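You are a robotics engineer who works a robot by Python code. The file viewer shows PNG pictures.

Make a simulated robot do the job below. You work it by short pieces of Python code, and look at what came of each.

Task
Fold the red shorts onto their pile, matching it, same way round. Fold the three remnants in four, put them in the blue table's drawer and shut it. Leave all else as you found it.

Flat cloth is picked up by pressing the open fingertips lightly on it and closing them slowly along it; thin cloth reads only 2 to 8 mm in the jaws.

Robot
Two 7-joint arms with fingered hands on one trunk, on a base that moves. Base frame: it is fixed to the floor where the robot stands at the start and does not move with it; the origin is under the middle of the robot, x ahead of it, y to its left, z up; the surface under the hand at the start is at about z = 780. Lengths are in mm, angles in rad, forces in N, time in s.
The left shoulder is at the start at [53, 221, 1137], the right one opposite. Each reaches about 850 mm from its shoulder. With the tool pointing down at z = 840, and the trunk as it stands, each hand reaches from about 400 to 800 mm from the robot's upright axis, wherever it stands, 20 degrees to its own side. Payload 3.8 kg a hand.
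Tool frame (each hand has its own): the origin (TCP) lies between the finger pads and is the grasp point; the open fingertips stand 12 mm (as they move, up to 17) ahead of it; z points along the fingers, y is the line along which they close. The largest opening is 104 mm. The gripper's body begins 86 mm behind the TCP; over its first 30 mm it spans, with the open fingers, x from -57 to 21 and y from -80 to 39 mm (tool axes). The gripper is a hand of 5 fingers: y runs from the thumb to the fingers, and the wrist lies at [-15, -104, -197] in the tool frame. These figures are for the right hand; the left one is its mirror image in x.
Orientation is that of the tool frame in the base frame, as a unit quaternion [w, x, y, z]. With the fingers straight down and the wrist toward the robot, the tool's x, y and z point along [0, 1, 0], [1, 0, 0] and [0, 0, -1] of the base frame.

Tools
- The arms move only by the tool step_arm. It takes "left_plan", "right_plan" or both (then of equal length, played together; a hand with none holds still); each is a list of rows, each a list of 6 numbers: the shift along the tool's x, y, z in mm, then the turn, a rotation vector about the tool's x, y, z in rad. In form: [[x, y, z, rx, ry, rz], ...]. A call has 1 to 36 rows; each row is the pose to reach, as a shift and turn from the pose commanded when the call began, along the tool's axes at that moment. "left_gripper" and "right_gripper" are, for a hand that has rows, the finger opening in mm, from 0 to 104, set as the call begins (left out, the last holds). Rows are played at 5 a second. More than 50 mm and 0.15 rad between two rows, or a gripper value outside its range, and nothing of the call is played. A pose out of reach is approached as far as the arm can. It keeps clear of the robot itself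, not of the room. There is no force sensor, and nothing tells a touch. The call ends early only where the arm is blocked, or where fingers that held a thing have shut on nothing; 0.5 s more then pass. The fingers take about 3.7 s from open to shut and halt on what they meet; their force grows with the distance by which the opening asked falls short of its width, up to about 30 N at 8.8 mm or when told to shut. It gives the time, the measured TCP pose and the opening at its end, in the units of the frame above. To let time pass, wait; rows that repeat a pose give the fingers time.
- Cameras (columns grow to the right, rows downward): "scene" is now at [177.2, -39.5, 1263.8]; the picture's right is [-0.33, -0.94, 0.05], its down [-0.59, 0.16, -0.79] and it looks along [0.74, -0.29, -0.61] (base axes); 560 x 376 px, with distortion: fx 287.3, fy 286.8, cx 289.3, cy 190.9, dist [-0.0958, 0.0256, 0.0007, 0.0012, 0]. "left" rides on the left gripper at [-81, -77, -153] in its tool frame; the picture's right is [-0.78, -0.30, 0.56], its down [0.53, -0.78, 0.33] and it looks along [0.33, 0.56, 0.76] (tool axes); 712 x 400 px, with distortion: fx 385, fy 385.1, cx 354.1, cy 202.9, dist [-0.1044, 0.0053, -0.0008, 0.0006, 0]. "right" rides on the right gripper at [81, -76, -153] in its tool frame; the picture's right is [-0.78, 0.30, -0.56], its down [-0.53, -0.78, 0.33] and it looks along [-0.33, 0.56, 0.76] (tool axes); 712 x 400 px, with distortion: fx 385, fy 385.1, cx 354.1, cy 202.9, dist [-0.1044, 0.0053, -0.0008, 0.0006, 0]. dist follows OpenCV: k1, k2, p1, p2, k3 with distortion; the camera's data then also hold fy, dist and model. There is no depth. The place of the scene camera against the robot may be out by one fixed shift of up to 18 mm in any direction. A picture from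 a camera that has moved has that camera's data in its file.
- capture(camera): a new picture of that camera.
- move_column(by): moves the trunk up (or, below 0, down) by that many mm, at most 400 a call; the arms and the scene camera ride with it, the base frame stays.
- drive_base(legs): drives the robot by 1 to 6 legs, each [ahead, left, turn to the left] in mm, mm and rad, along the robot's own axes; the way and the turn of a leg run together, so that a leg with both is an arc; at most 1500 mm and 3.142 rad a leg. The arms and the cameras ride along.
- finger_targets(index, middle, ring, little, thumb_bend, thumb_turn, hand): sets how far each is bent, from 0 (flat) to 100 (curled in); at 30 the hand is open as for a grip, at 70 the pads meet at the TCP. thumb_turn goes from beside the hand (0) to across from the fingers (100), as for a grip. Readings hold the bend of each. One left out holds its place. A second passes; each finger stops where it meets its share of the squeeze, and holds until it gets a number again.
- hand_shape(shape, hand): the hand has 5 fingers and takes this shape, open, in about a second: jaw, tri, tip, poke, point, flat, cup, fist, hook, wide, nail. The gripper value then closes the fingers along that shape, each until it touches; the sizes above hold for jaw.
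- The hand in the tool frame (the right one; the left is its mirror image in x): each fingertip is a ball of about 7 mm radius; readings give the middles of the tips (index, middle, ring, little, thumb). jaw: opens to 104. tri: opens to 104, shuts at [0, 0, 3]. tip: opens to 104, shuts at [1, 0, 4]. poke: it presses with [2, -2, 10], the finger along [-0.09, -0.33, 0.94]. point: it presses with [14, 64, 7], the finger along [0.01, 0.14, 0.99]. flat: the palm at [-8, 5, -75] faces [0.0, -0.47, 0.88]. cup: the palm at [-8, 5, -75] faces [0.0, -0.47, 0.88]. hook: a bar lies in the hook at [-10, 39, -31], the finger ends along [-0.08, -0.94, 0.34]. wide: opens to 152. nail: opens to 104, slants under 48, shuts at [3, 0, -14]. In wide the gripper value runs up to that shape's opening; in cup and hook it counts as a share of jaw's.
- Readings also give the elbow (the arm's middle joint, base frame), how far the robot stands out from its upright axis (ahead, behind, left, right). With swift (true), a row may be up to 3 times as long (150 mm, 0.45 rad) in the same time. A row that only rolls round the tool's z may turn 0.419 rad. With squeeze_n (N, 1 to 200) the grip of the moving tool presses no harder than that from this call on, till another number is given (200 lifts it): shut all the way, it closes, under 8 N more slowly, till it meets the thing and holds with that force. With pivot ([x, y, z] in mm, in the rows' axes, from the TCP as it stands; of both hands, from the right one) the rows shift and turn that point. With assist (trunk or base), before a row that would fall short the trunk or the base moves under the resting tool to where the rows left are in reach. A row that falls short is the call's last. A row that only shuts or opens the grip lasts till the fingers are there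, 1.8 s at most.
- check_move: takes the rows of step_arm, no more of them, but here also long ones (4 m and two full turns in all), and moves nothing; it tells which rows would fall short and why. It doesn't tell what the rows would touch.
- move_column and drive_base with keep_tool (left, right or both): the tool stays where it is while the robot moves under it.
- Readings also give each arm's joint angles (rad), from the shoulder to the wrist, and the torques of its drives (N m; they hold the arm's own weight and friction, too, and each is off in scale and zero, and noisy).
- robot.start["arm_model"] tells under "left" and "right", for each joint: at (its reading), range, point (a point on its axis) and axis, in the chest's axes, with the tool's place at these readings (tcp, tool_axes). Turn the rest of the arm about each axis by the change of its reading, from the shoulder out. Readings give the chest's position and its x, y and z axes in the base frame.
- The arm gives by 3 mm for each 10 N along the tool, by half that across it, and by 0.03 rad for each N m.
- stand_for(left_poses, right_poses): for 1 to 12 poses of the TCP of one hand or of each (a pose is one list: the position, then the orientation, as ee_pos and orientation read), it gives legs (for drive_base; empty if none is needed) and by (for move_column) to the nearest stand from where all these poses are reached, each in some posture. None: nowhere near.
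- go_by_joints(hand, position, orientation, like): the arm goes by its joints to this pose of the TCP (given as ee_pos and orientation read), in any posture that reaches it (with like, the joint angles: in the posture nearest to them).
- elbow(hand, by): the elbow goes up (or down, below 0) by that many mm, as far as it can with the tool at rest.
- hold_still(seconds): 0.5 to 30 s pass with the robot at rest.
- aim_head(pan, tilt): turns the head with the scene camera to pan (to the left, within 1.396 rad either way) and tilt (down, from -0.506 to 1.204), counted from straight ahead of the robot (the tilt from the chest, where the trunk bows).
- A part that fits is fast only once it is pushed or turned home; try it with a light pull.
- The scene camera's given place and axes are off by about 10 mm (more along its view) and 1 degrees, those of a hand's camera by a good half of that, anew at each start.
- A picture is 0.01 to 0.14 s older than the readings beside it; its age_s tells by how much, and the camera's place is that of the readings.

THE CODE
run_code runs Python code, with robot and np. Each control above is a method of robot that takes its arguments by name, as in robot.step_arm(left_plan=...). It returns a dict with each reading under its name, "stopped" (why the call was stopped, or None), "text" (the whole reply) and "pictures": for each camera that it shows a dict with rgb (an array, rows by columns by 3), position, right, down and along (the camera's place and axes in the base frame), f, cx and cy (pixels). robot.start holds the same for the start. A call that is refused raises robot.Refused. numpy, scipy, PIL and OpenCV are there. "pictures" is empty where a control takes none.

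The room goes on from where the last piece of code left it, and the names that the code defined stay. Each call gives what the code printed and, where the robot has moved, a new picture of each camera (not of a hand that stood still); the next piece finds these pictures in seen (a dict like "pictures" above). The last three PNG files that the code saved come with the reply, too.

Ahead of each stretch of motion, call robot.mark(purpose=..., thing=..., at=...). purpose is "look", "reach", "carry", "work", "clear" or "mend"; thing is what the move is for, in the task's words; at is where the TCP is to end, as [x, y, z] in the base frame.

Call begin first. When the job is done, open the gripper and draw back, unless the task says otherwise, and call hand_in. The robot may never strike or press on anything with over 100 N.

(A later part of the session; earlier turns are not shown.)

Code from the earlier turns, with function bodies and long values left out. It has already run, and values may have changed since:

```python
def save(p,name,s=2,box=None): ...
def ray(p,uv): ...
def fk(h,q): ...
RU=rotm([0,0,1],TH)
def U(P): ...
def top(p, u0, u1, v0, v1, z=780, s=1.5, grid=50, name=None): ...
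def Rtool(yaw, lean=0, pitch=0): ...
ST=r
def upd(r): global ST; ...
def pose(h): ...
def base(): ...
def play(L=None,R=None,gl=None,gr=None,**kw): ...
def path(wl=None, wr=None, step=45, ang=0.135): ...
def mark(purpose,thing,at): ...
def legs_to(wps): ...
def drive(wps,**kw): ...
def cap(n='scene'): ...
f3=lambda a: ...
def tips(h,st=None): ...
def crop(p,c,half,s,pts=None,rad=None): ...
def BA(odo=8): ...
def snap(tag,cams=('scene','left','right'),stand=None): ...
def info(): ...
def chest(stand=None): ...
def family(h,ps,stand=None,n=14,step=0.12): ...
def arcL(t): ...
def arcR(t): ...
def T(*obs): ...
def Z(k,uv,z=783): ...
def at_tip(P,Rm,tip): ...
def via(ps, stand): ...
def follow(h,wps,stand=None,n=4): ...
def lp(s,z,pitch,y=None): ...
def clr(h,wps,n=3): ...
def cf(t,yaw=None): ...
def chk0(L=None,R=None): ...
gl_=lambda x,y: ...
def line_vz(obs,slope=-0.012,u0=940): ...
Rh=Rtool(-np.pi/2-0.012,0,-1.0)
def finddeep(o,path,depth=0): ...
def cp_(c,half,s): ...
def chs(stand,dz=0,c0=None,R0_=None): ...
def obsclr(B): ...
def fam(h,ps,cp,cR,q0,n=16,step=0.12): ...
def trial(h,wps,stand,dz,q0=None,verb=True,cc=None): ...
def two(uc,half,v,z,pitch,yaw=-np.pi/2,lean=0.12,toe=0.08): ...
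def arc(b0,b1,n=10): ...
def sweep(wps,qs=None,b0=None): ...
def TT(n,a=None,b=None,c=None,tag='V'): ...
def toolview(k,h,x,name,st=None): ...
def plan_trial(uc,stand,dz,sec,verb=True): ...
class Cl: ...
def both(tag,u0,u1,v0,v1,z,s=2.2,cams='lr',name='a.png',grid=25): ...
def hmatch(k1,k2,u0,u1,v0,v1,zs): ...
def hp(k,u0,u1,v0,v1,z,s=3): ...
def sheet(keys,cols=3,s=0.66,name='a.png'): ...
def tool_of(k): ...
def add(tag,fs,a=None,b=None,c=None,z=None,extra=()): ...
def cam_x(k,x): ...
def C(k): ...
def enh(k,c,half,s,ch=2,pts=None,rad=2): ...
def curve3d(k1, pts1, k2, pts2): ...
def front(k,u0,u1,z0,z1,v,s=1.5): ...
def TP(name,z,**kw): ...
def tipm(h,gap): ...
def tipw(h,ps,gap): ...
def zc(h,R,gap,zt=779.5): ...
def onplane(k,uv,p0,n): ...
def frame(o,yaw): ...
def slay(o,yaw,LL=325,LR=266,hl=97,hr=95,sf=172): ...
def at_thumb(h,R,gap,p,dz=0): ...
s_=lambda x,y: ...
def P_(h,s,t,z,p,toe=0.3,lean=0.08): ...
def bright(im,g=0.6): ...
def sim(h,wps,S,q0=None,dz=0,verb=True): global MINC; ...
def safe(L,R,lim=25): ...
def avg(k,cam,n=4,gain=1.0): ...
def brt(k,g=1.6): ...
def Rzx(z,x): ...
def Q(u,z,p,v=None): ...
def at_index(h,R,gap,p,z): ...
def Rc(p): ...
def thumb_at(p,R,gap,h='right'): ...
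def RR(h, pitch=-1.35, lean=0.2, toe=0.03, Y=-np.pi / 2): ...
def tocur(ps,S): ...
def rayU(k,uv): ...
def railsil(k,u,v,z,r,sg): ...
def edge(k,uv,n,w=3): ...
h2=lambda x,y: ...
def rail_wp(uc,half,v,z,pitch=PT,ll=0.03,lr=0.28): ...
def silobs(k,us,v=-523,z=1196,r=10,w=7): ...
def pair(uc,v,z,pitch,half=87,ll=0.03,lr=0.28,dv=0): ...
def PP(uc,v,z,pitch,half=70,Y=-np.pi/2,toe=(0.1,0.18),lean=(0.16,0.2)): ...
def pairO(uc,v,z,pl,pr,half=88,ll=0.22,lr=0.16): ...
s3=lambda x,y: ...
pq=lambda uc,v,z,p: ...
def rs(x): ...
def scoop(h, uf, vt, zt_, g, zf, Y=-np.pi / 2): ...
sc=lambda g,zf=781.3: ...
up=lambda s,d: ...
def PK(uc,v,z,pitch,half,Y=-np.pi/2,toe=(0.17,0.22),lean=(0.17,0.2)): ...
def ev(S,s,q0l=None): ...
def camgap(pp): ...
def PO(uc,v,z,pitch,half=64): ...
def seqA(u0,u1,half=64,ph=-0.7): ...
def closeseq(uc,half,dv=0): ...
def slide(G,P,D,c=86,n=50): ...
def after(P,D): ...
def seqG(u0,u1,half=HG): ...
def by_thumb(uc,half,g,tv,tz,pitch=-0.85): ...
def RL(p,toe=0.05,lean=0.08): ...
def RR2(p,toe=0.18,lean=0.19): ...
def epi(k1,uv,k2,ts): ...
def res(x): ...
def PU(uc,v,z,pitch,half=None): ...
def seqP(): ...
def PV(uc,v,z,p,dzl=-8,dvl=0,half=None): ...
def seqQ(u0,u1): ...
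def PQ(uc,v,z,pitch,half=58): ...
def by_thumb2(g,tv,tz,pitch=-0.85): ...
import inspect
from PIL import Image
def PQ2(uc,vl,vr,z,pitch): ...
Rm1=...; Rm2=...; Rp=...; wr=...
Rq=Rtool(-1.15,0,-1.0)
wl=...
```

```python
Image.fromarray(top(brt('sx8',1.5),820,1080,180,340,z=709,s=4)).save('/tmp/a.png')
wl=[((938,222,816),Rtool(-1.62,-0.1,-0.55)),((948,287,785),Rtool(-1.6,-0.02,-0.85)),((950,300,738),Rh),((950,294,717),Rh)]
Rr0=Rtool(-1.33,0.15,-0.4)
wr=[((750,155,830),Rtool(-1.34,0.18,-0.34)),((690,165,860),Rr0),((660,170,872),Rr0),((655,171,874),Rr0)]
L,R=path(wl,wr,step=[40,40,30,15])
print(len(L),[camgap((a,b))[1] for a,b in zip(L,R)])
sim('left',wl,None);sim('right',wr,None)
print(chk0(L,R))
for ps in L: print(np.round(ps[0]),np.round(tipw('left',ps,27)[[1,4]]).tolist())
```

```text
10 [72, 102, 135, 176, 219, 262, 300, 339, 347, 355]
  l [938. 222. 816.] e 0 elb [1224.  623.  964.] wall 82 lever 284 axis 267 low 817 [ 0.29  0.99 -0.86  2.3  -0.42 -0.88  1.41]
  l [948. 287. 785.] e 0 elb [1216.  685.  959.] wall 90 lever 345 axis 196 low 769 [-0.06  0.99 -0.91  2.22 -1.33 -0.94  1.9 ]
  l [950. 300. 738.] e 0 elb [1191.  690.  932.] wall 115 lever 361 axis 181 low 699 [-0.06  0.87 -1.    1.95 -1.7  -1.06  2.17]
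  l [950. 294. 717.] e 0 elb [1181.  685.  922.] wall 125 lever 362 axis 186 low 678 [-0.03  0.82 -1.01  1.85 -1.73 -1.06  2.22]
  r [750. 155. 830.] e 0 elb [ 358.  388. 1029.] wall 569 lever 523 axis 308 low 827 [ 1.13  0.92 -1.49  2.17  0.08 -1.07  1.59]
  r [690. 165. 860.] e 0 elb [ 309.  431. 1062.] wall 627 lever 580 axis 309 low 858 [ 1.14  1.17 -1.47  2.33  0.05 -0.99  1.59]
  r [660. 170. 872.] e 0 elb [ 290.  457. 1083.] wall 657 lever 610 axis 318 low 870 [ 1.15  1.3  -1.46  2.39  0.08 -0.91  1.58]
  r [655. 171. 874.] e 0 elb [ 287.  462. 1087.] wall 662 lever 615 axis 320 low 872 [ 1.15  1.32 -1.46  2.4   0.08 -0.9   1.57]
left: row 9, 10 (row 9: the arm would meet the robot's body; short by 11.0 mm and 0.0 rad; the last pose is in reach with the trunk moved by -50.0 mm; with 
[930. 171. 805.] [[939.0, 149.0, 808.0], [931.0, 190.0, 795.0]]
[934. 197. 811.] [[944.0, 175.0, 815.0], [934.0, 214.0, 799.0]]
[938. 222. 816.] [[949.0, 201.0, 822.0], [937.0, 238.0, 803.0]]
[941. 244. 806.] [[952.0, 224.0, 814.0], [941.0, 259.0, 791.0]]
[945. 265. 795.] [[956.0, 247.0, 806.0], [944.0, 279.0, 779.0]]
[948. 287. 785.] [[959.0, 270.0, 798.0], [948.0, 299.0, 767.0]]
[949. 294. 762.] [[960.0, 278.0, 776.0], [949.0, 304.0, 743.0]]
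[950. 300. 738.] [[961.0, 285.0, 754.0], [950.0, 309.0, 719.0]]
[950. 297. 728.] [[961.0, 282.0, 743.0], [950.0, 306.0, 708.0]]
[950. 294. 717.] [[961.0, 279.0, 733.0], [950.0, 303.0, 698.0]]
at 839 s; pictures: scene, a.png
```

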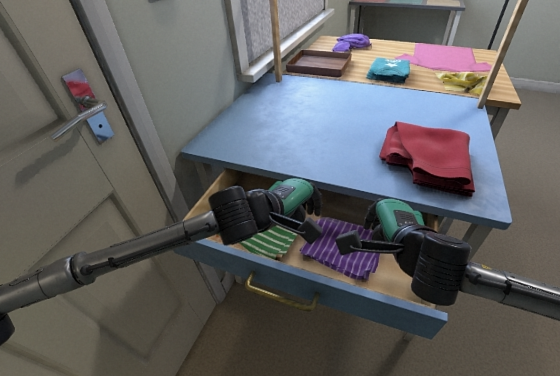

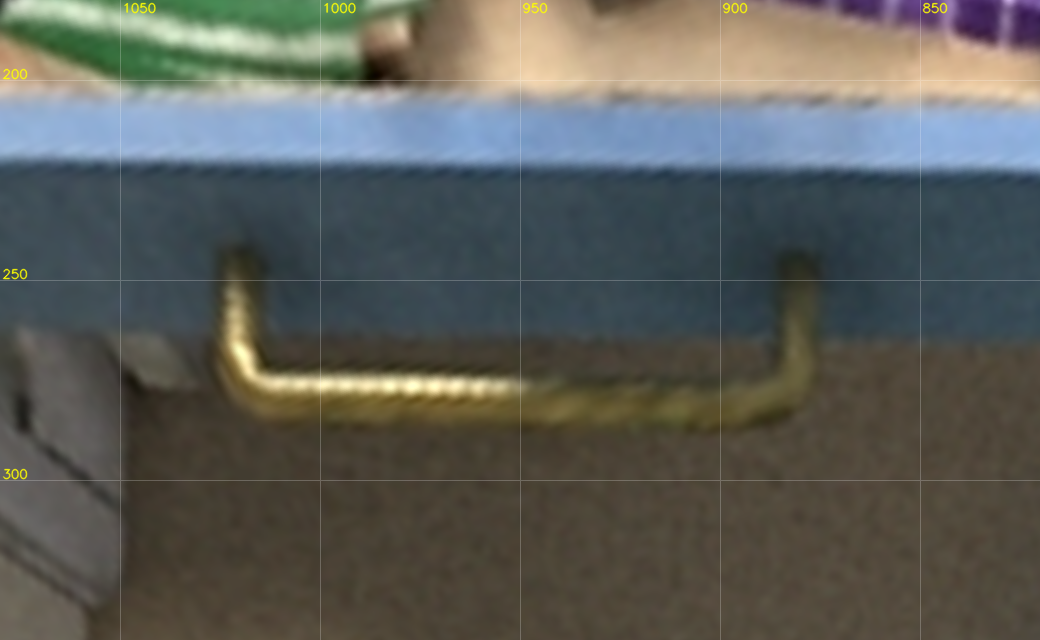

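```python
for u,yaw in ((1072,-1.57),(1072,-1.75),(1068,-1.9)):
    Rp=Rtool(yaw,0,-1.0)
    wl=[((995,215,816),Rtool((yaw-1.62)/2,-0.1,-0.55)),((u-8,268,785),Rtool(yaw,-0.02,-0.85)),((u,272,742),Rp),((u,262,716),Rp),((u,120,714),Rp),((u,14,714),Rp)]
    sim('left',wl,None)
    L,R=path(wl,wr,step=[40,40,30,15,45,45]);print(len(L),chk0(L,R))
    print(np.round(tipw('left',wl[-1],0)).tolist())
for pit,u in ((-0.8,965),(-0.7,960)):
    Rp=Rtool(-1.6,0,pit)
    wl=[((945,222,816),Rtool(-1.62,-0.1,-0.5)),((u,285,785),Rp),((u,295,738),Rp),((u,289,718),Rp),((u,277,704),Rp),((u,150,705),Rtool(-1.6,0,-0.9)),((u,32,705),Rh)]
    sim('left',wl,None)
    L,R=path(wl,wr,step=[40,40,30,15,15,45,45]);print(len(L),chk0(L,R))
```

```text
l [995. 215. 816.] e 0 elb [1248.  638. 1002.] wall 58 lever 272 axis 305 low 817 [ 0.22  1.15 -0.75  2.28 -0.39 -0.77  1.53]
  l [1064.  268.  785.] e 0 elb [1257.  685. 1029.] wall 49 lever 256 axis 281 low 769 [-0.2   1.26 -0.65  2.15 -1.35 -0.88  2.26]
  l [1072.  272.  742.] e 0 elb [1230.  693.  981.] wall 76 lever 280 axis 280 low 703 [-0.15  1.07 -0.74  1.88 -1.71 -0.97  2.49]
  l [1072.  262.  716.] e 0 elb [1216.  688.  960.] wall 90 lever 297 axis 286 low 677 [-0.09  0.99 -0.78  1.76 -1.78 -0.95  2.54]
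  l [1072.  120.  714.] e 0 elb [1173.  606.  912.] wall 133 lever 296 axis 342 low 675 [ 0.3   0.73 -0.81  1.41 -1.81 -0.69  2.6 ]
  l [1072.   14.  714.] e 0 elb [1125.  511.  911.] wall 181 lever 249 axis 320 low 675 [ 0.64  0.5  -0.92  0.96 -1.95 -0.62  2.81]
17 OK
[[1067.0, 6.0, 718.0], [1083.0, 7.0, 718.0], [1100.0, 10.0, 721.0], [1114.0, 20.0, 729.0], [1072.0, 16.0, 706.0]]
  l [995. 215. 816.] e 0 elb [1254.  641. 1013.] wall 52 lever 261 axis 308 low 817 [ 0.2   1.19 -0.72  2.26 -0.37 -0.64  1.51]
  l [1064.  268.  785.] e 0 elb [1260.  695. 1042.] wall 46 lever 251 axis 297 low 769 [-0.36  1.28 -0.44  2.09 -1.61 -0.69  2.53]
  l [1072.  272.  742.] e 0 elb [1232.  702.  988.] wall 74 lever 274 axis 297 low 703 [-0.23  1.08 -0.6   1.82 -2.   -0.83  2.77]
  l [1072.  262.  716.] e 0 elb [1219.  694.  966.] wall 87 lever 291 axis 303 low 677 [-0.14  1.   -0.66  1.7  -2.08 -0.83  2.83]
  l [1072.  120.  714.] e 0 elb [1186.  598.  924.] wall 120 lever 273 axis 355 low 675 [ 0.35  0.78 -0.84  1.34 -2.13 -0.64  2.97]
  l [1072.   14.  714.] e 5 elb [1158.  467.  969.] wall 148 lever 183 axis 368 low 681 [ 1.01  0.62 -1.68  0.92 -1.59 -0.84  2.97]
17 OK
[[1065.0, 7.0, 718.0], [1082.0, 5.0, 718.0], [1098.0, 5.0, 721.0], [1114.0, 12.0, 729.0], [1072.0, 16.0, 706.0]]
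  l [995. 215. 816.] e 0 elb [1257.  643. 1020.] wall 49 lever 251 axis 311 low 817 [ 0.19  1.22 -0.68  2.24 -0.34 -0.53  1.49]
  l [1060.  268.  785.] e 0 elb [1253.  709. 1034.] wall 53 lever 244 axis 312 low 769 [-0.46  1.22 -0.25  2.03 -2.   -0.53  2.88]
  l [1068.  272.  742.] e 0 elb [1246.  680. 1004.] wall 60 lever 273 axis 314 low 703 [-0.09  1.17 -0.74  1.76 -2.13 -0.86  2.96]
  l [1068.  262.  716.] e 0 elb [1241.  657.  990.] wall 65 lever 290 axis 320 low 677 [ 0.12  1.13 -0.97  1.64 -2.1  -0.92  2.97]
  l [1068.  120.  714.] e 3 elb [1213.  497. 1011.] wall 93 lever 170 axis 407 low 677 [ 1.13  0.87 -2.05  1.29 -1.57 -1.06  2.97]
  l [1068.   14.  714.] e 21 elb [1174.  463.  991.] wall 132 lever 166 axis 384 low 696 [ 1.11  0.68 -1.84  0.96 -1.62 -0.85  2.97]
17 OK
[[1060.0, 8.0, 718.0], [1076.0, 3.0, 718.0], [1093.0, 1.0, 721.0], [1110.0, 6.0, 729.0], [1069.0, 16.0, 706.0]]
  l [945. 222. 816.] e 0 elb [1231.  618.  974.] wall 75 lever 275 axis 277 low 816 [ 0.33  1.03 -0.87  2.31 -0.31 -0.89  1.38]
  l [965. 285. 785.] e 0 elb [1229.  681.  976.] wall 77 lever 335 axis 208 low 773 [-0.04  1.06 -0.89  2.25 -1.23 -0.93  1.87]
  l [965. 295. 738.] e 0 elb [1215.  685.  958.] wall 91 lever 346 axis 200 low 726 [-0.05  0.99 -0.94  2.1  -1.38 -0.93  2.  ]
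  l [965. 289. 718.] e 0 elb [1207.  682.  947.] wall 99 lever 347 axis 205 low 706 [-0.03  0.94 -0.96  2.02 -1.42 -0.91  2.04]
  l [965. 277. 704.] e 0 elb [1198.  677.  937.] wall 108 lever 346 axis 215 low 692 [ 0.    0.9  -0.96  1.95 -1.43 -0.88  2.07]
  l [965. 150. 705.] e 0 elb [1155.  607.  898.] wall 151 lever 311 axis 309 low 685 [ 0.29  0.67 -0.94  1.6  -1.49 -0.73  2.17]
  l [965.  32. 705.] e 0 elb [1095.  513.  894.] wall 211 lever 276 axis 292 low 666 [ 0.61  0.4  -1.02  1.07 -1.71 -0.71  2.48]
17 OK
  l [945. 222. 816.] e 0 elb [1231.  618.  974.] wall 75 lever 275 axis 277 low 816 [ 0.33  1.03 -0.87  2.31 -0.31 -0.89  1.38]
  l [960. 285. 785.] e 0 elb [1233.  673.  979.] wall 73 lever 327 axis 211 low 780 [ 0.    1.08 -0.9   2.31 -1.02 -0.93  1.73]
  l [960. 295. 738.] e 0 elb [1220.  679.  962.] wall 86 lever 338 axis 203 low 733 [-0.02  1.01 -0.95  2.17 -1.18 -0.9   1.85]
  l [960. 289. 718.] e 0 elb [1211.  677.  951.] wall 95 lever 340 axis 208 low 713 [-0.    0.96 -0.96  2.09 -1.22 -0.88  1.89]
  l [960. 277. 704.] e 0 elb [1203.  672.  941.] wall 103 lever 339 axis 218 low 699 [ 0.03  0.92 -0.96  2.01 -1.23 -0.85  1.91]
  l [960. 150. 705.] e 0 elb [1154.  605.  898.] wall 152 lever 310 axis 306 low 685 [ 0.3   0.66 -0.96  1.6  -1.48 -0.74  2.16]
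  l [960.  32. 705.] e 0 elb [1093.  511.  894.] wall 213 lever 276 axis 291 low 666 [ 0.61  0.39 -1.03  1.07 -1.69 -0.72  2.47]
16 OK
at 839 s; pictures: scene
```

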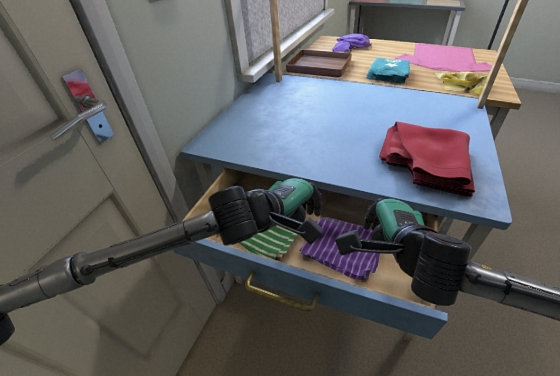

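```python
Rp=Rtool(-1.58,0,-0.8);u=958
wl=[((942,222,816),Rtool(-1.62,-0.1,-0.5)),((u-2,283,787),Rtool(-1.6,-0.02,-0.74)),((u,295,745),Rp),((u,293,724),Rp)]
Rr0=Rtool(-1.33,0.15,-0.4)
wr=[((755,152,828),Rtool(-1.34,0.18,-0.34)),((700,155,850),Rr0),((672,156,860),Rr0),((665,156,862),Rr0)]
L,R=path(wl,wr,step=[40,40,30,22])
print(len(L),[camgap((a,b))[1] for a,b in zip(L,R)])
for ps in L: print(np.round(ps[0]),np.round(tipw('left',ps,27)[[1,4]]).tolist())
safe(L,R)
print(chk0(L+[((u,285,714),Rp),((u,278,706),Rp)],R))
mark('reach',"blue table's drawer",[u,278,706])
r=play(L,R,28,60)
snap('y0')
save(brt('ly0',1.6),'/tmp/b.png')
```

```text
7 [85, 130, 187, 245, 273, 303, 320]
[934. 184. 808.] [[944.0, 162.0, 811.0], [934.0, 202.0, 797.0]]
[942. 222. 816.] [[953.0, 201.0, 821.0], [942.0, 239.0, 804.0]]
[949. 252. 802.] [[960.0, 233.0, 810.0], [949.0, 268.0, 787.0]]
[956. 283. 787.] [[967.0, 265.0, 798.0], [956.0, 297.0, 771.0]]
[957. 289. 766.] [[968.0, 271.0, 778.0], [957.0, 302.0, 749.0]]
[958. 295. 745.] [[969.0, 277.0, 757.0], [958.0, 308.0, 728.0]]
[958. 293. 724.] [[969.0, 275.0, 736.0], [958.0, 306.0, 707.0]]
left wall,lever,err [ 75. 244.   0.]
OK
left at [957.  292.9 724.7] err [-1.  -0.1  0.7] rot 0.004 gap 28.8 elbow [1206.  680.  946.]
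right at [664.8 156.4 863.9] err [-0.2  0.4  1.9] rot 0.002 gap 58.6 elbow [ 296.  449. 1074.]
at 841 s; pictures: scene, right, left, b.png
```

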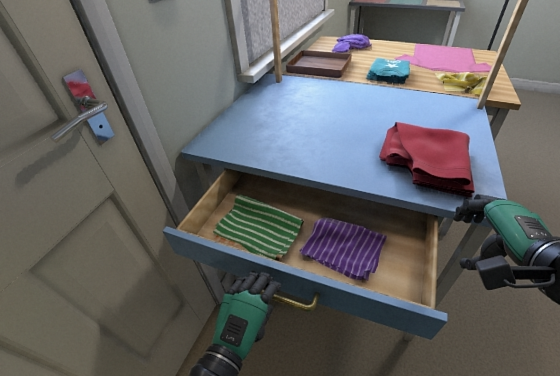

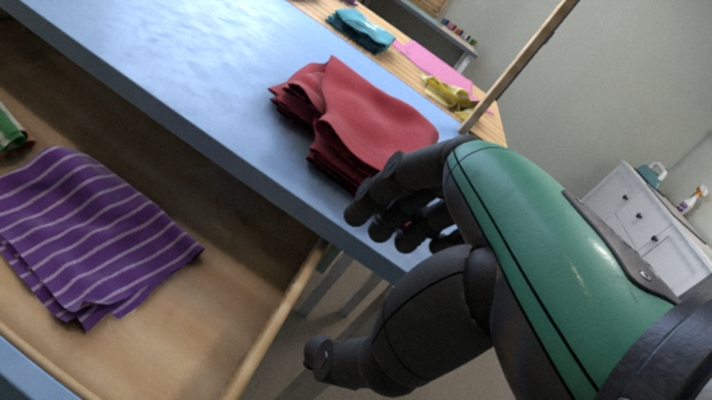

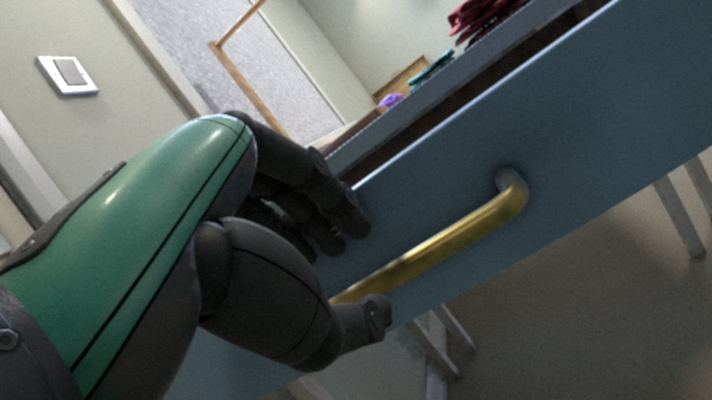

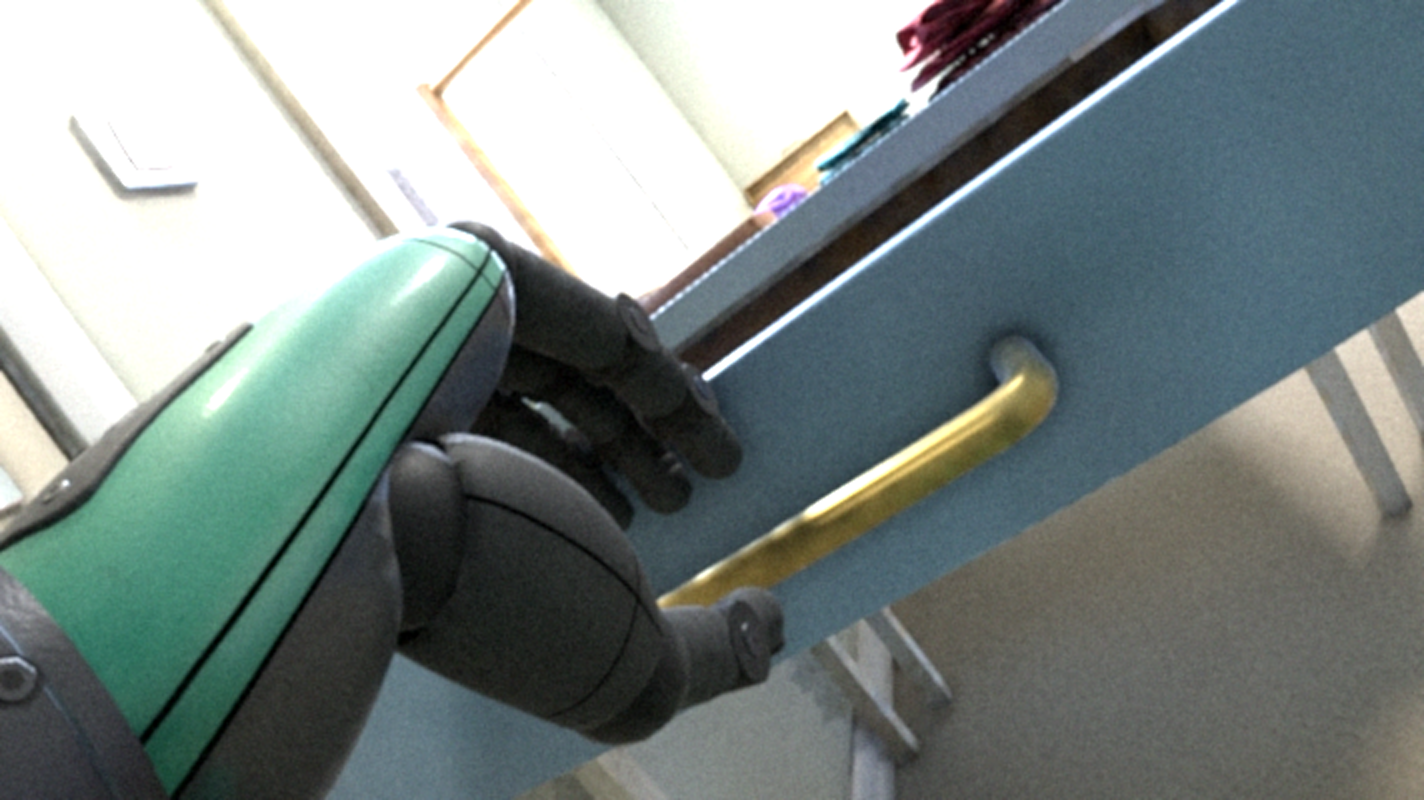

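```python
Image.fromarray(top(brt('sy0',1.4),690,1240,-30,300,z=685,s=2.6)).save('/tmp/a.png')
Image.fromarray(crop(brt('sy0',1.4),(290,290),(50,30),10)).save('/tmp/b.png')
for uv in ((400,272),(440,248),(480,224)):
    print([np.round(np.ravel(onplane('ly0',uv,1,v)),1).tolist() if False else None for v in (275,)])
    p=C('ly0');d=RU.T@ray(p,uv)[0];o=U(p['position'])
    print(uv,[np.round(o+d*(v-o[1])/d[1],1).tolist() for v in (275,281,287)])
print(Z('sy0',(300,305.5),705),Z('sy0',(300,305.5),709),Z('sy0',(300,305.5),713))
```

```text
[None]
(400, 272) [[949.2, 275.0, 704.0], [947.0, 281.0, 706.3], [944.9, 287.0, 708.6]]
[None]
(440, 248) [[924.8, 275.0, 704.1], [923.5, 281.0, 706.4], [922.1, 287.0, 708.6]]
[None]
(480, 224) [[902.1, 275.0, 704.0], [901.5, 281.0, 706.3], [900.9, 287.0, 708.6]]
[[904.6 278.7 705. ]] [[904.  280.3 709. ]] [[903.3 282.  713. ]]
at 841 s; pictures: a.png, b.png
```

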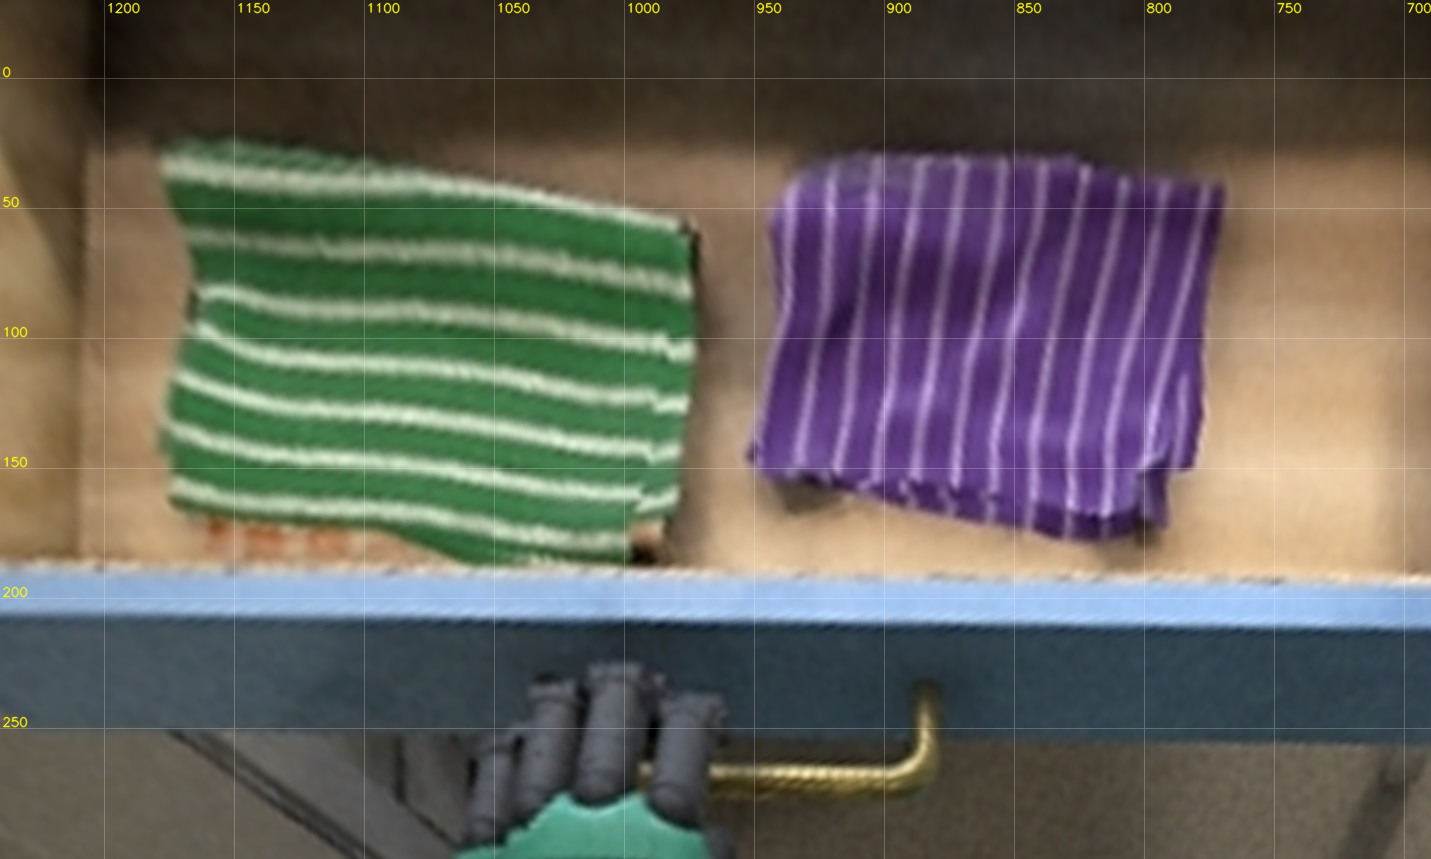

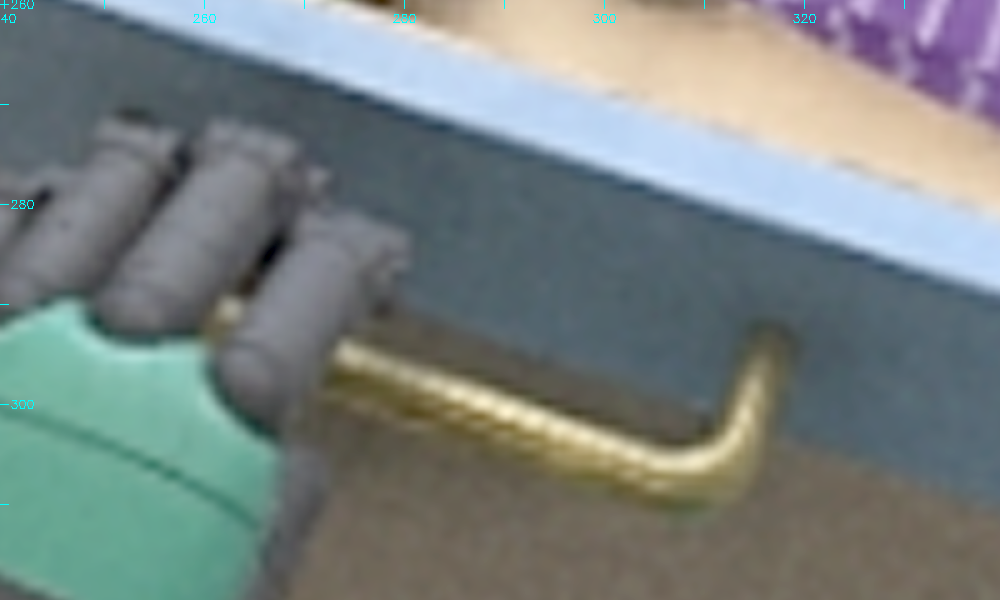

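```python
u=958
mark('reach',"blue table's drawer",[u,277,704])
L=[((u,286,714),Rp),((u,280,707),Rp),((u,277,704),Rp)]
safe(L,None)
r=play(L,None)
r=play([((u,277,704),Rp)],None,0,None,squeeze_n=24)
info()
snap('y1',cams=('scene','left'))
```

```text
left wall,lever,err [106. 344.   0.]
left at [956.6 276.3 704.7] err [-1.4 -0.7  0.7] rot 0.004 gap 28.8 elbow [1193.  672.  932.]
left at [957.2 275.3 703. ] err [-0.8 -1.7 -1. ] rot 0.013 gap 0.0 elbow [1193.  672.  931.]
left tq [4.35, 2.44, 3.35, 6.35, -1.24, -0.36, 0.36] bend [71.0, 71.0, 69.0, 71.0, 69.0, 100.0] tipz [697.3 695.1 702.9 709.4 688.2]
right tq [9.21, 4.76, 6.55, 3.08, -0.9, 0.23, 0.0] bend [47.0, 47.0, 47.0, 47.0, 48.0, 100.0] tipz [868.1 866.3 866.9 875.9 839.1]
at 844 s; pictures: scene, left
```

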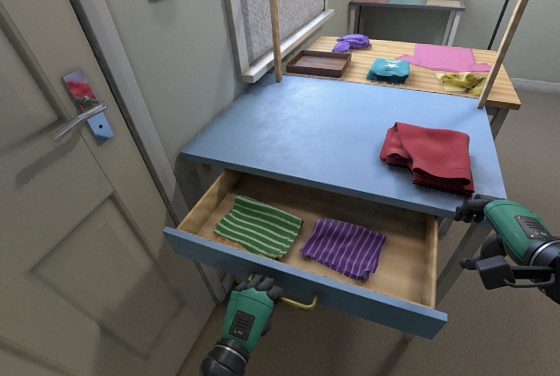

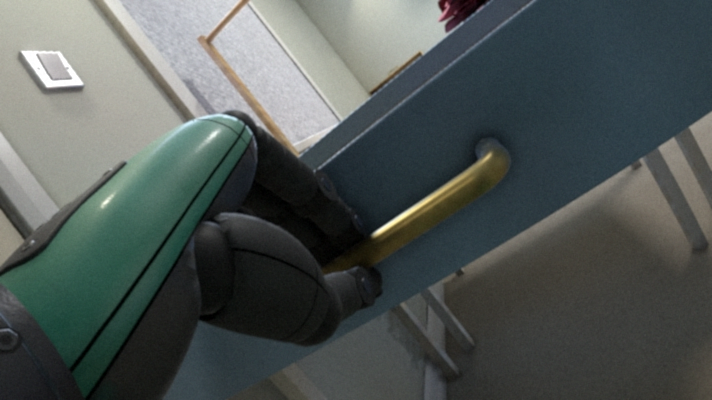

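```python
steps=np.array([7,16,26,31,32,31,27,22,16,11,8,5,3]);vs=277-np.cumsum(steps);print(vs)
L=[((958,v,704),Rtool(-1.58,0,-0.8-0.17*(277-v)/235)) for v in vs]
safe(L,None)
mark('work',"blue table's drawer",[958,42,704])
r=play(L,None)
info()
snap('y2',cams=('scene','left','right'))
save(brt('ly2',1.6),'/tmp/b.png');save(brt('sy2',1.3),'/tmp/a.png',s=4,box=(150,120,520,330))
```

```text
[270 254 228 197 165 134 107  85  69  58  50  45  42]
left wall,lever,err [114. 277.   0.]
left at [954.3  49.2 697. ] err [-3.7  7.2 -7. ] rot 0.007 gap 0.0 elbow [1100.  524.  892.]
left tq [24.3, -0.07, 13.47, 7.32, -1.66, -2.53, 0.13] bend [73.0, 74.0, 72.0, 72.0, 68.0, 100.0] tipz [688.8 687.  689.6 697.8 682.7]
right tq [9.26, 4.73, 6.6, 3.13, -0.87, 0.2, 0.02] bend [47.0, 47.0, 47.0, 47.0, 48.0, 100.0] tipz [868.1 866.3 867.  876.1 839.1]
at 847 s; pictures: scene, left, b.png, a.png
```

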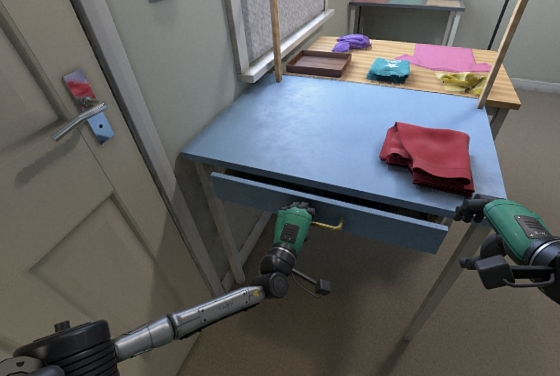

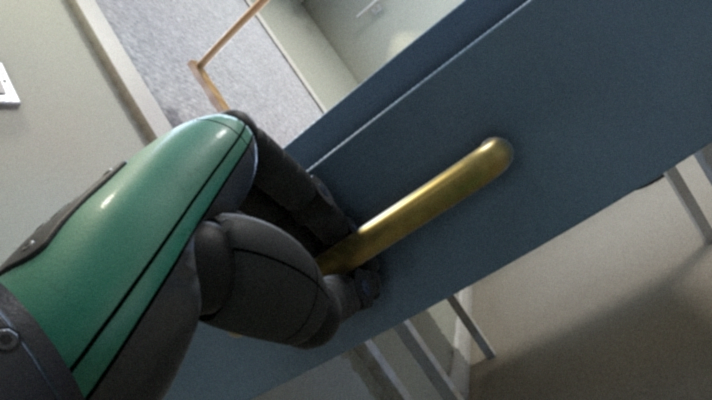

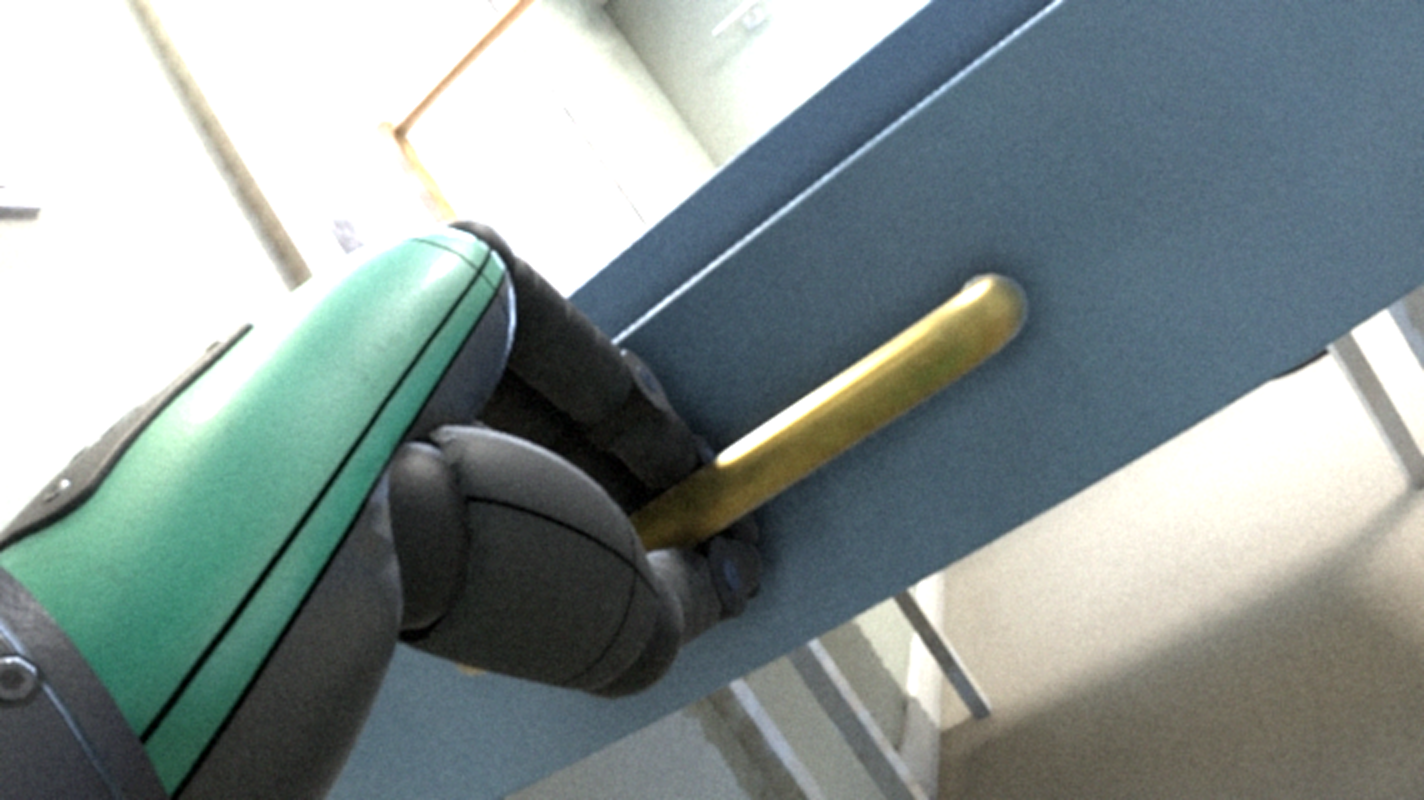

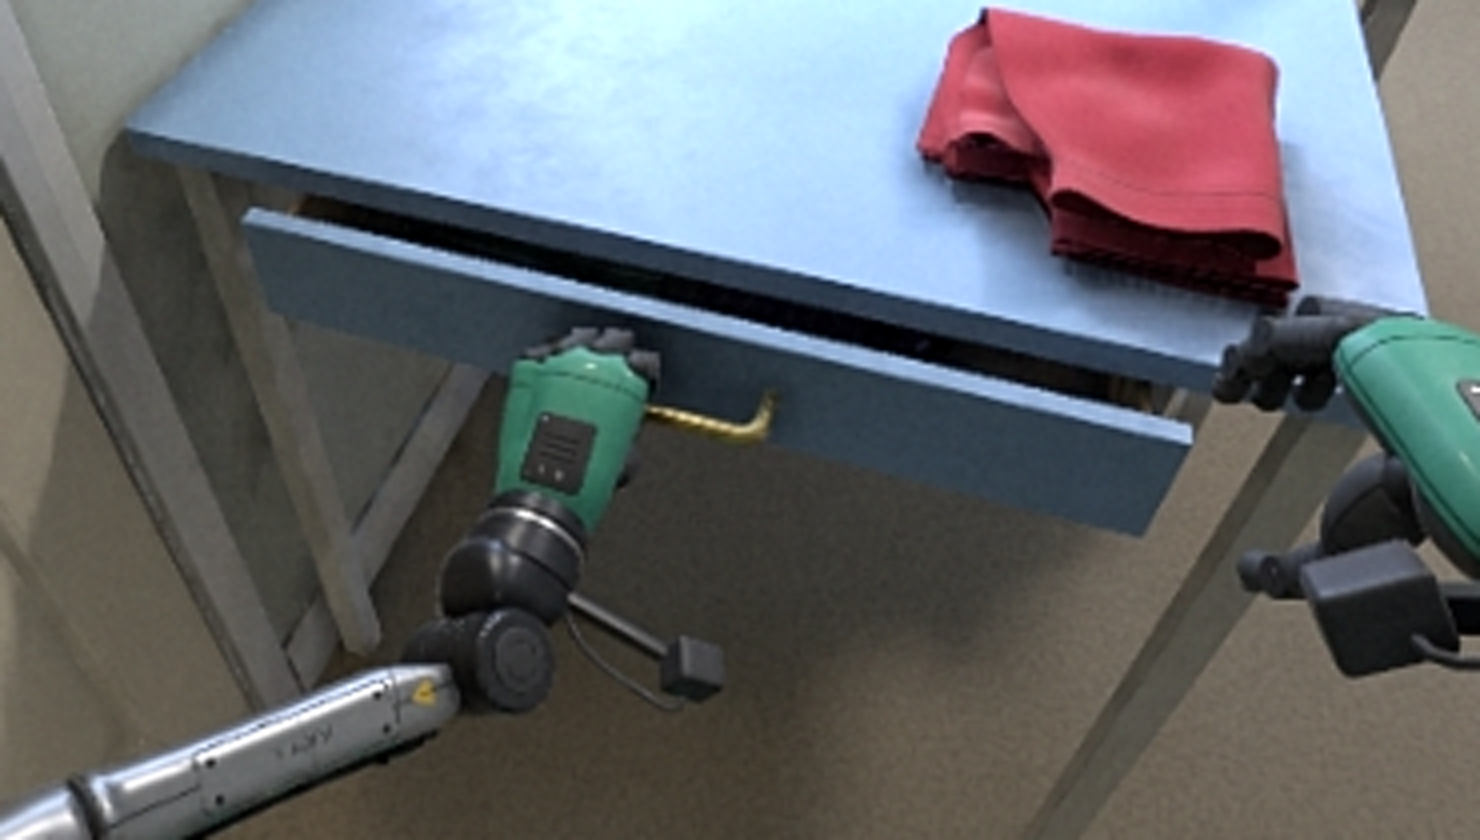

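```python
def px(x,y): return (150+(x+0.5)/4-0.5,120+(y+0.5)/4-0.5)
print('panel front top edge',[np.ravel(Z('sy2',px(*q),750)).tolist() for q in ((245,222),(700,325),(1192,442))])
print('table edge',[np.ravel(Z('sy2',px(*q),779)).tolist() for q in ((130,130),(700,248),(1200,360))])
print('bar',np.ravel(Z('sy2',px(700,424),706)))
p=C('ly2');d=RU.T@ray(p,(440,207))[0];o=U(p['position']);print([np.round(o+d*(v-o[1])/d[1],1).tolist() for v in (65,75,85)])
print(np.round(U(tips('left'))).tolist())
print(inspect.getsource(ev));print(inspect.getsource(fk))
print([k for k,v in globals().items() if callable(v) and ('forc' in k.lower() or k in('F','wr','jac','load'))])
```

```text
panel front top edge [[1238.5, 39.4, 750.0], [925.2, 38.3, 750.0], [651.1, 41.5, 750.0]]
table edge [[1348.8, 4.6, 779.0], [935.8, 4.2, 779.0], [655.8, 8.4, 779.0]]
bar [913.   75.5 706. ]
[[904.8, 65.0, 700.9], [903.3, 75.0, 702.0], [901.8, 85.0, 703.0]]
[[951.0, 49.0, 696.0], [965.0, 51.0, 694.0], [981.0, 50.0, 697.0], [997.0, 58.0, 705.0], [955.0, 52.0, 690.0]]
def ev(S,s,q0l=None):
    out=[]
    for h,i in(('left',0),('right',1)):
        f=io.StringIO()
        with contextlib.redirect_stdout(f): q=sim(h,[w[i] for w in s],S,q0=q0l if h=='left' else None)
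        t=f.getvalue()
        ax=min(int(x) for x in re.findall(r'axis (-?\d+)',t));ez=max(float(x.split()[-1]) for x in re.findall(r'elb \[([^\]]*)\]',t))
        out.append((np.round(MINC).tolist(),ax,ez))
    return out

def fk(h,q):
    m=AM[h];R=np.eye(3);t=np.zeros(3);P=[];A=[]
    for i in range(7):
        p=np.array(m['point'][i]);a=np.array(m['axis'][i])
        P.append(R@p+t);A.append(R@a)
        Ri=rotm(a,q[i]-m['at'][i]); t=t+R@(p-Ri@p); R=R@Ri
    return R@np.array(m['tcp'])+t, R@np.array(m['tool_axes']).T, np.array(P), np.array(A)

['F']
at 847 s; pictures: none, as the robot has not moved
```

```python
Re=Rtool(-1.58,0,-1.0)
L=[((956,v,z),Rtool(-1.58,0,p)) for v,z,p in ((38,700,-0.98),(31,698,-0.99),(23,698,-1.0),(16,698,-1.0),(11,698,-1.0),(8,698,-1.0))]
safe(L,None)
mark('work',"blue table's drawer",[956,12,698])
r=play(L,None)
info()
snap('y3',cams=('scene','left','right'))
save(brt('ly3',1.6),'/tmp/b.png');save(brt('sy3',1.3),'/tmp/a.png',s=4,box=(150,120,520,330))
print(np.round(U(tips('left'))).tolist())
```

```text
left wall,lever,err [212. 275.   0.]
left at [953.8  14.6 696.3] err [-2.2  6.6 -1.7] rot 0.008 gap 0.0 elbow [1074.  490.  900.]
left tq [19.84, -0.1, 8.8, 5.25, -0.55, -1.19, -0.03] bend [73.0, 73.0, 73.0, 72.0, 68.0, 100.0] tipz [688.  686.3 687.4 696.8 682. ]
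right tq [9.5, 4.78, 6.61, 3.06, -0.88, 0.26, 0.01] bend [47.0, 47.0, 47.0, 47.0, 48.0, 100.0] tipz [868.5 866.7 867.4 876.5 839.5]
[[951.0, 13.0, 695.0], [965.0, 17.0, 693.0], [981.0, 18.0, 694.0], [997.0, 23.0, 704.0], [955.0, 17.0, 689.0]]
at 848 s; pictures: scene, left, b.png, a.png
```

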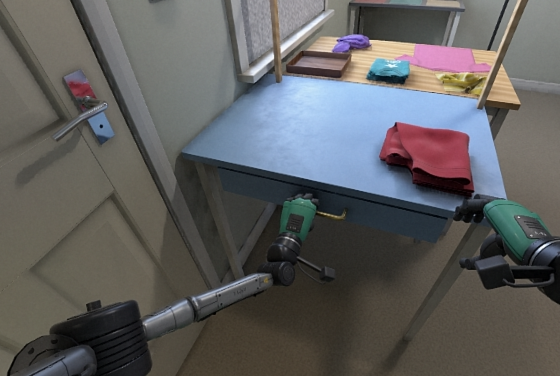

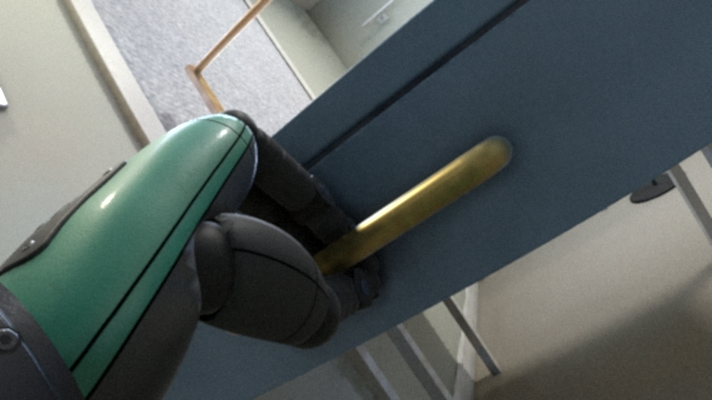

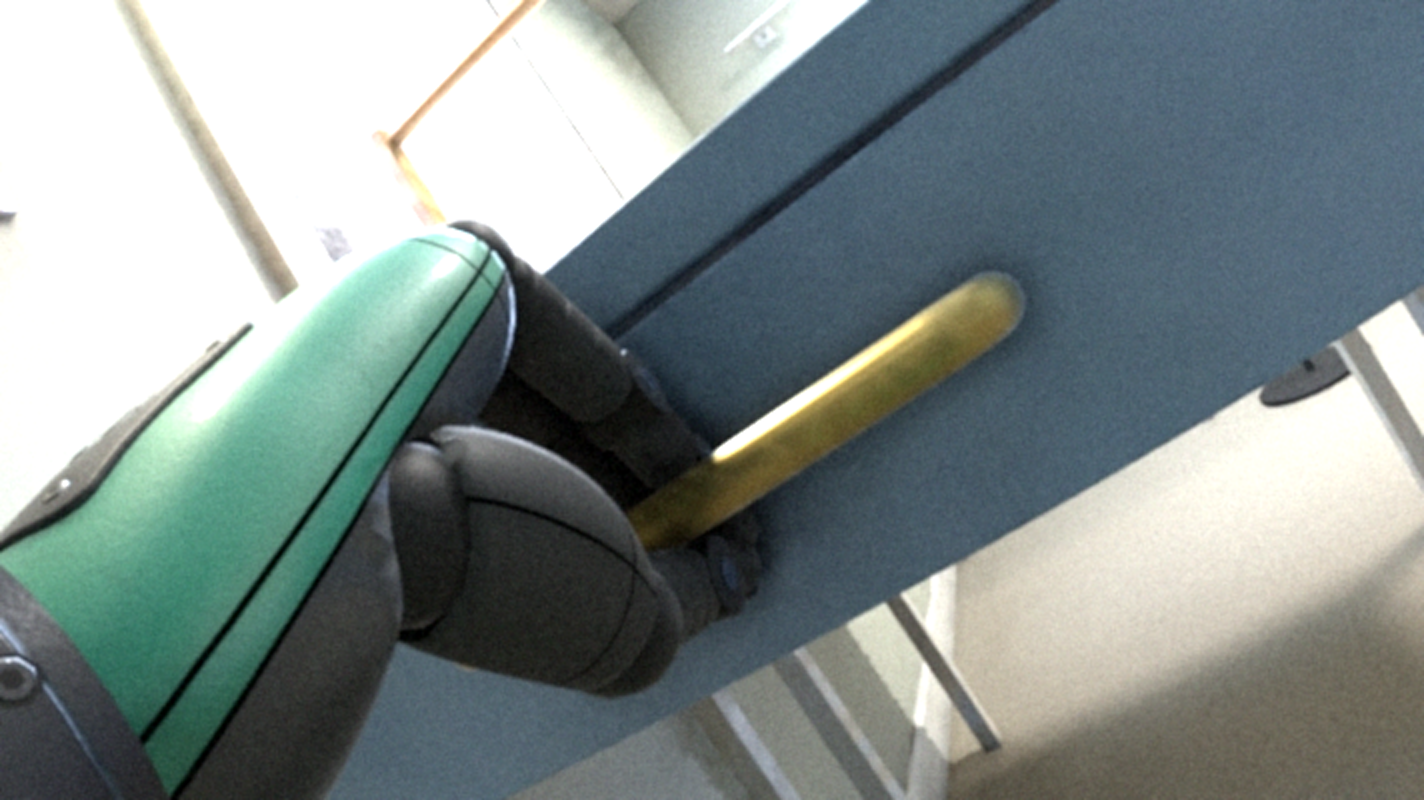

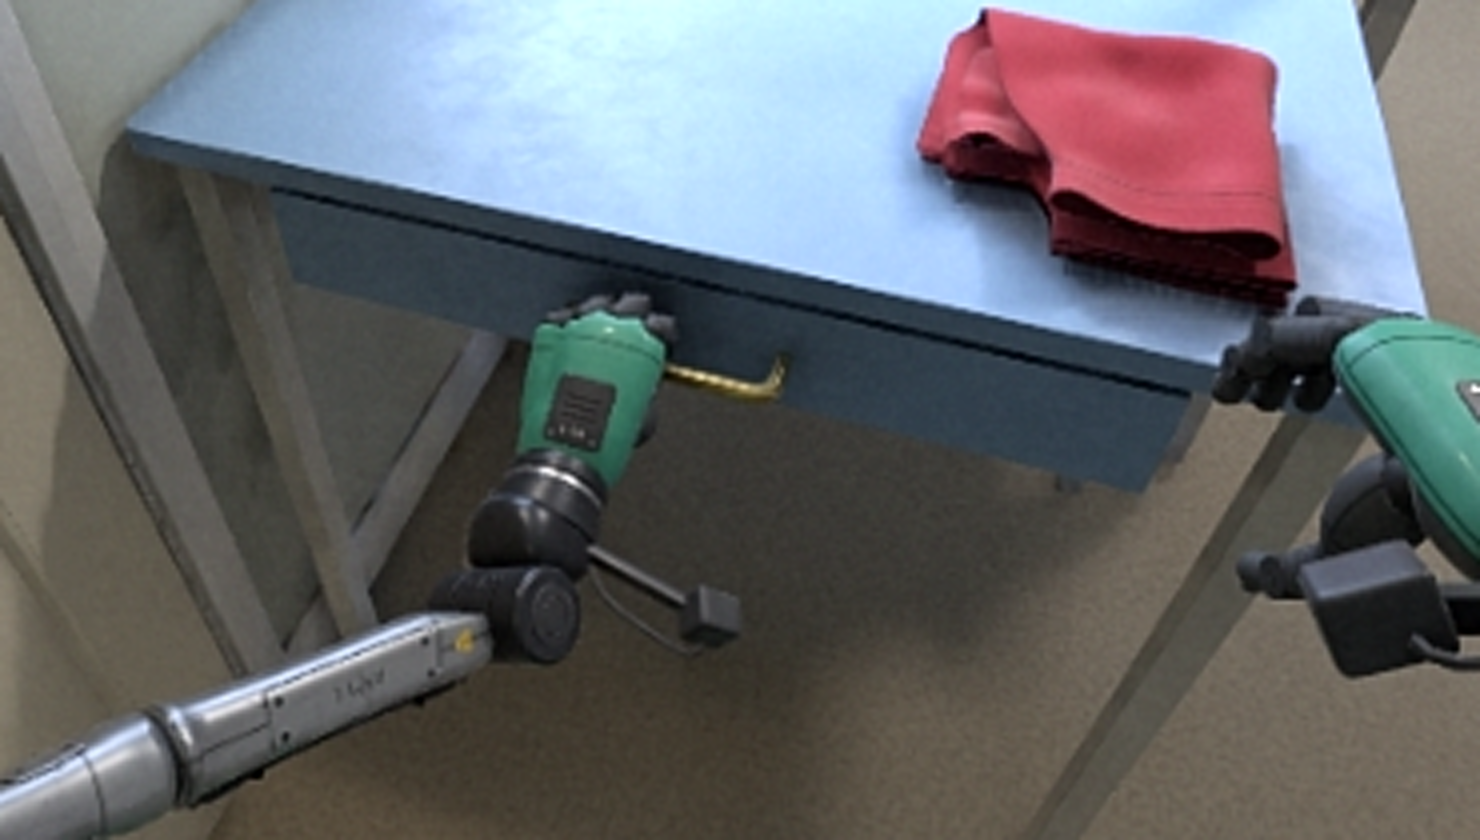

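```python
p0=pose('left')[0].copy()
r=play([((956,3,698),Re)],None)
print('moved',np.round(pose('left')[0]-p0,1));info()
snap('y4',cams=('scene','left'))
a=crop(brt('sy3',1.5),(430,225),(40,30),10);b=crop(brt('sy4',1.5),(430,225),(40,30),10)
c=crop(brt('sy3',1.5),(230,180),(40,30),10);d=crop(brt('sy4',1.5),(230,180),(40,30),10)
Image.fromarray(np.vstack([np.hstack([a,b]),np.hstack([c,d])])).save('/tmp/a.png')
```

```text
left at [954.   10.1 696.7] err [-2.   7.1 -1.3] rot 0.008 gap 0.0 elbow [1071.  485.  901.]
moved [ 0.2 -4.5  0.4]
left tq [20.89, -0.52, 8.6, 4.55, -0.69, -1.33, 0.05] bend [73.0, 73.0, 73.0, 72.0, 68.0, 100.0] tipz [688.4 686.7 687.8 697.2 682.4]
right tq [9.29, 4.77, 6.42, 3.1, -0.87, 0.23, 0.04] bend [47.0, 47.0, 47.0, 47.0, 48.0, 100.0] tipz [868.6 866.8 867.5 876.6 839.6]
at 849 s; pictures: scene, left, a.png
```

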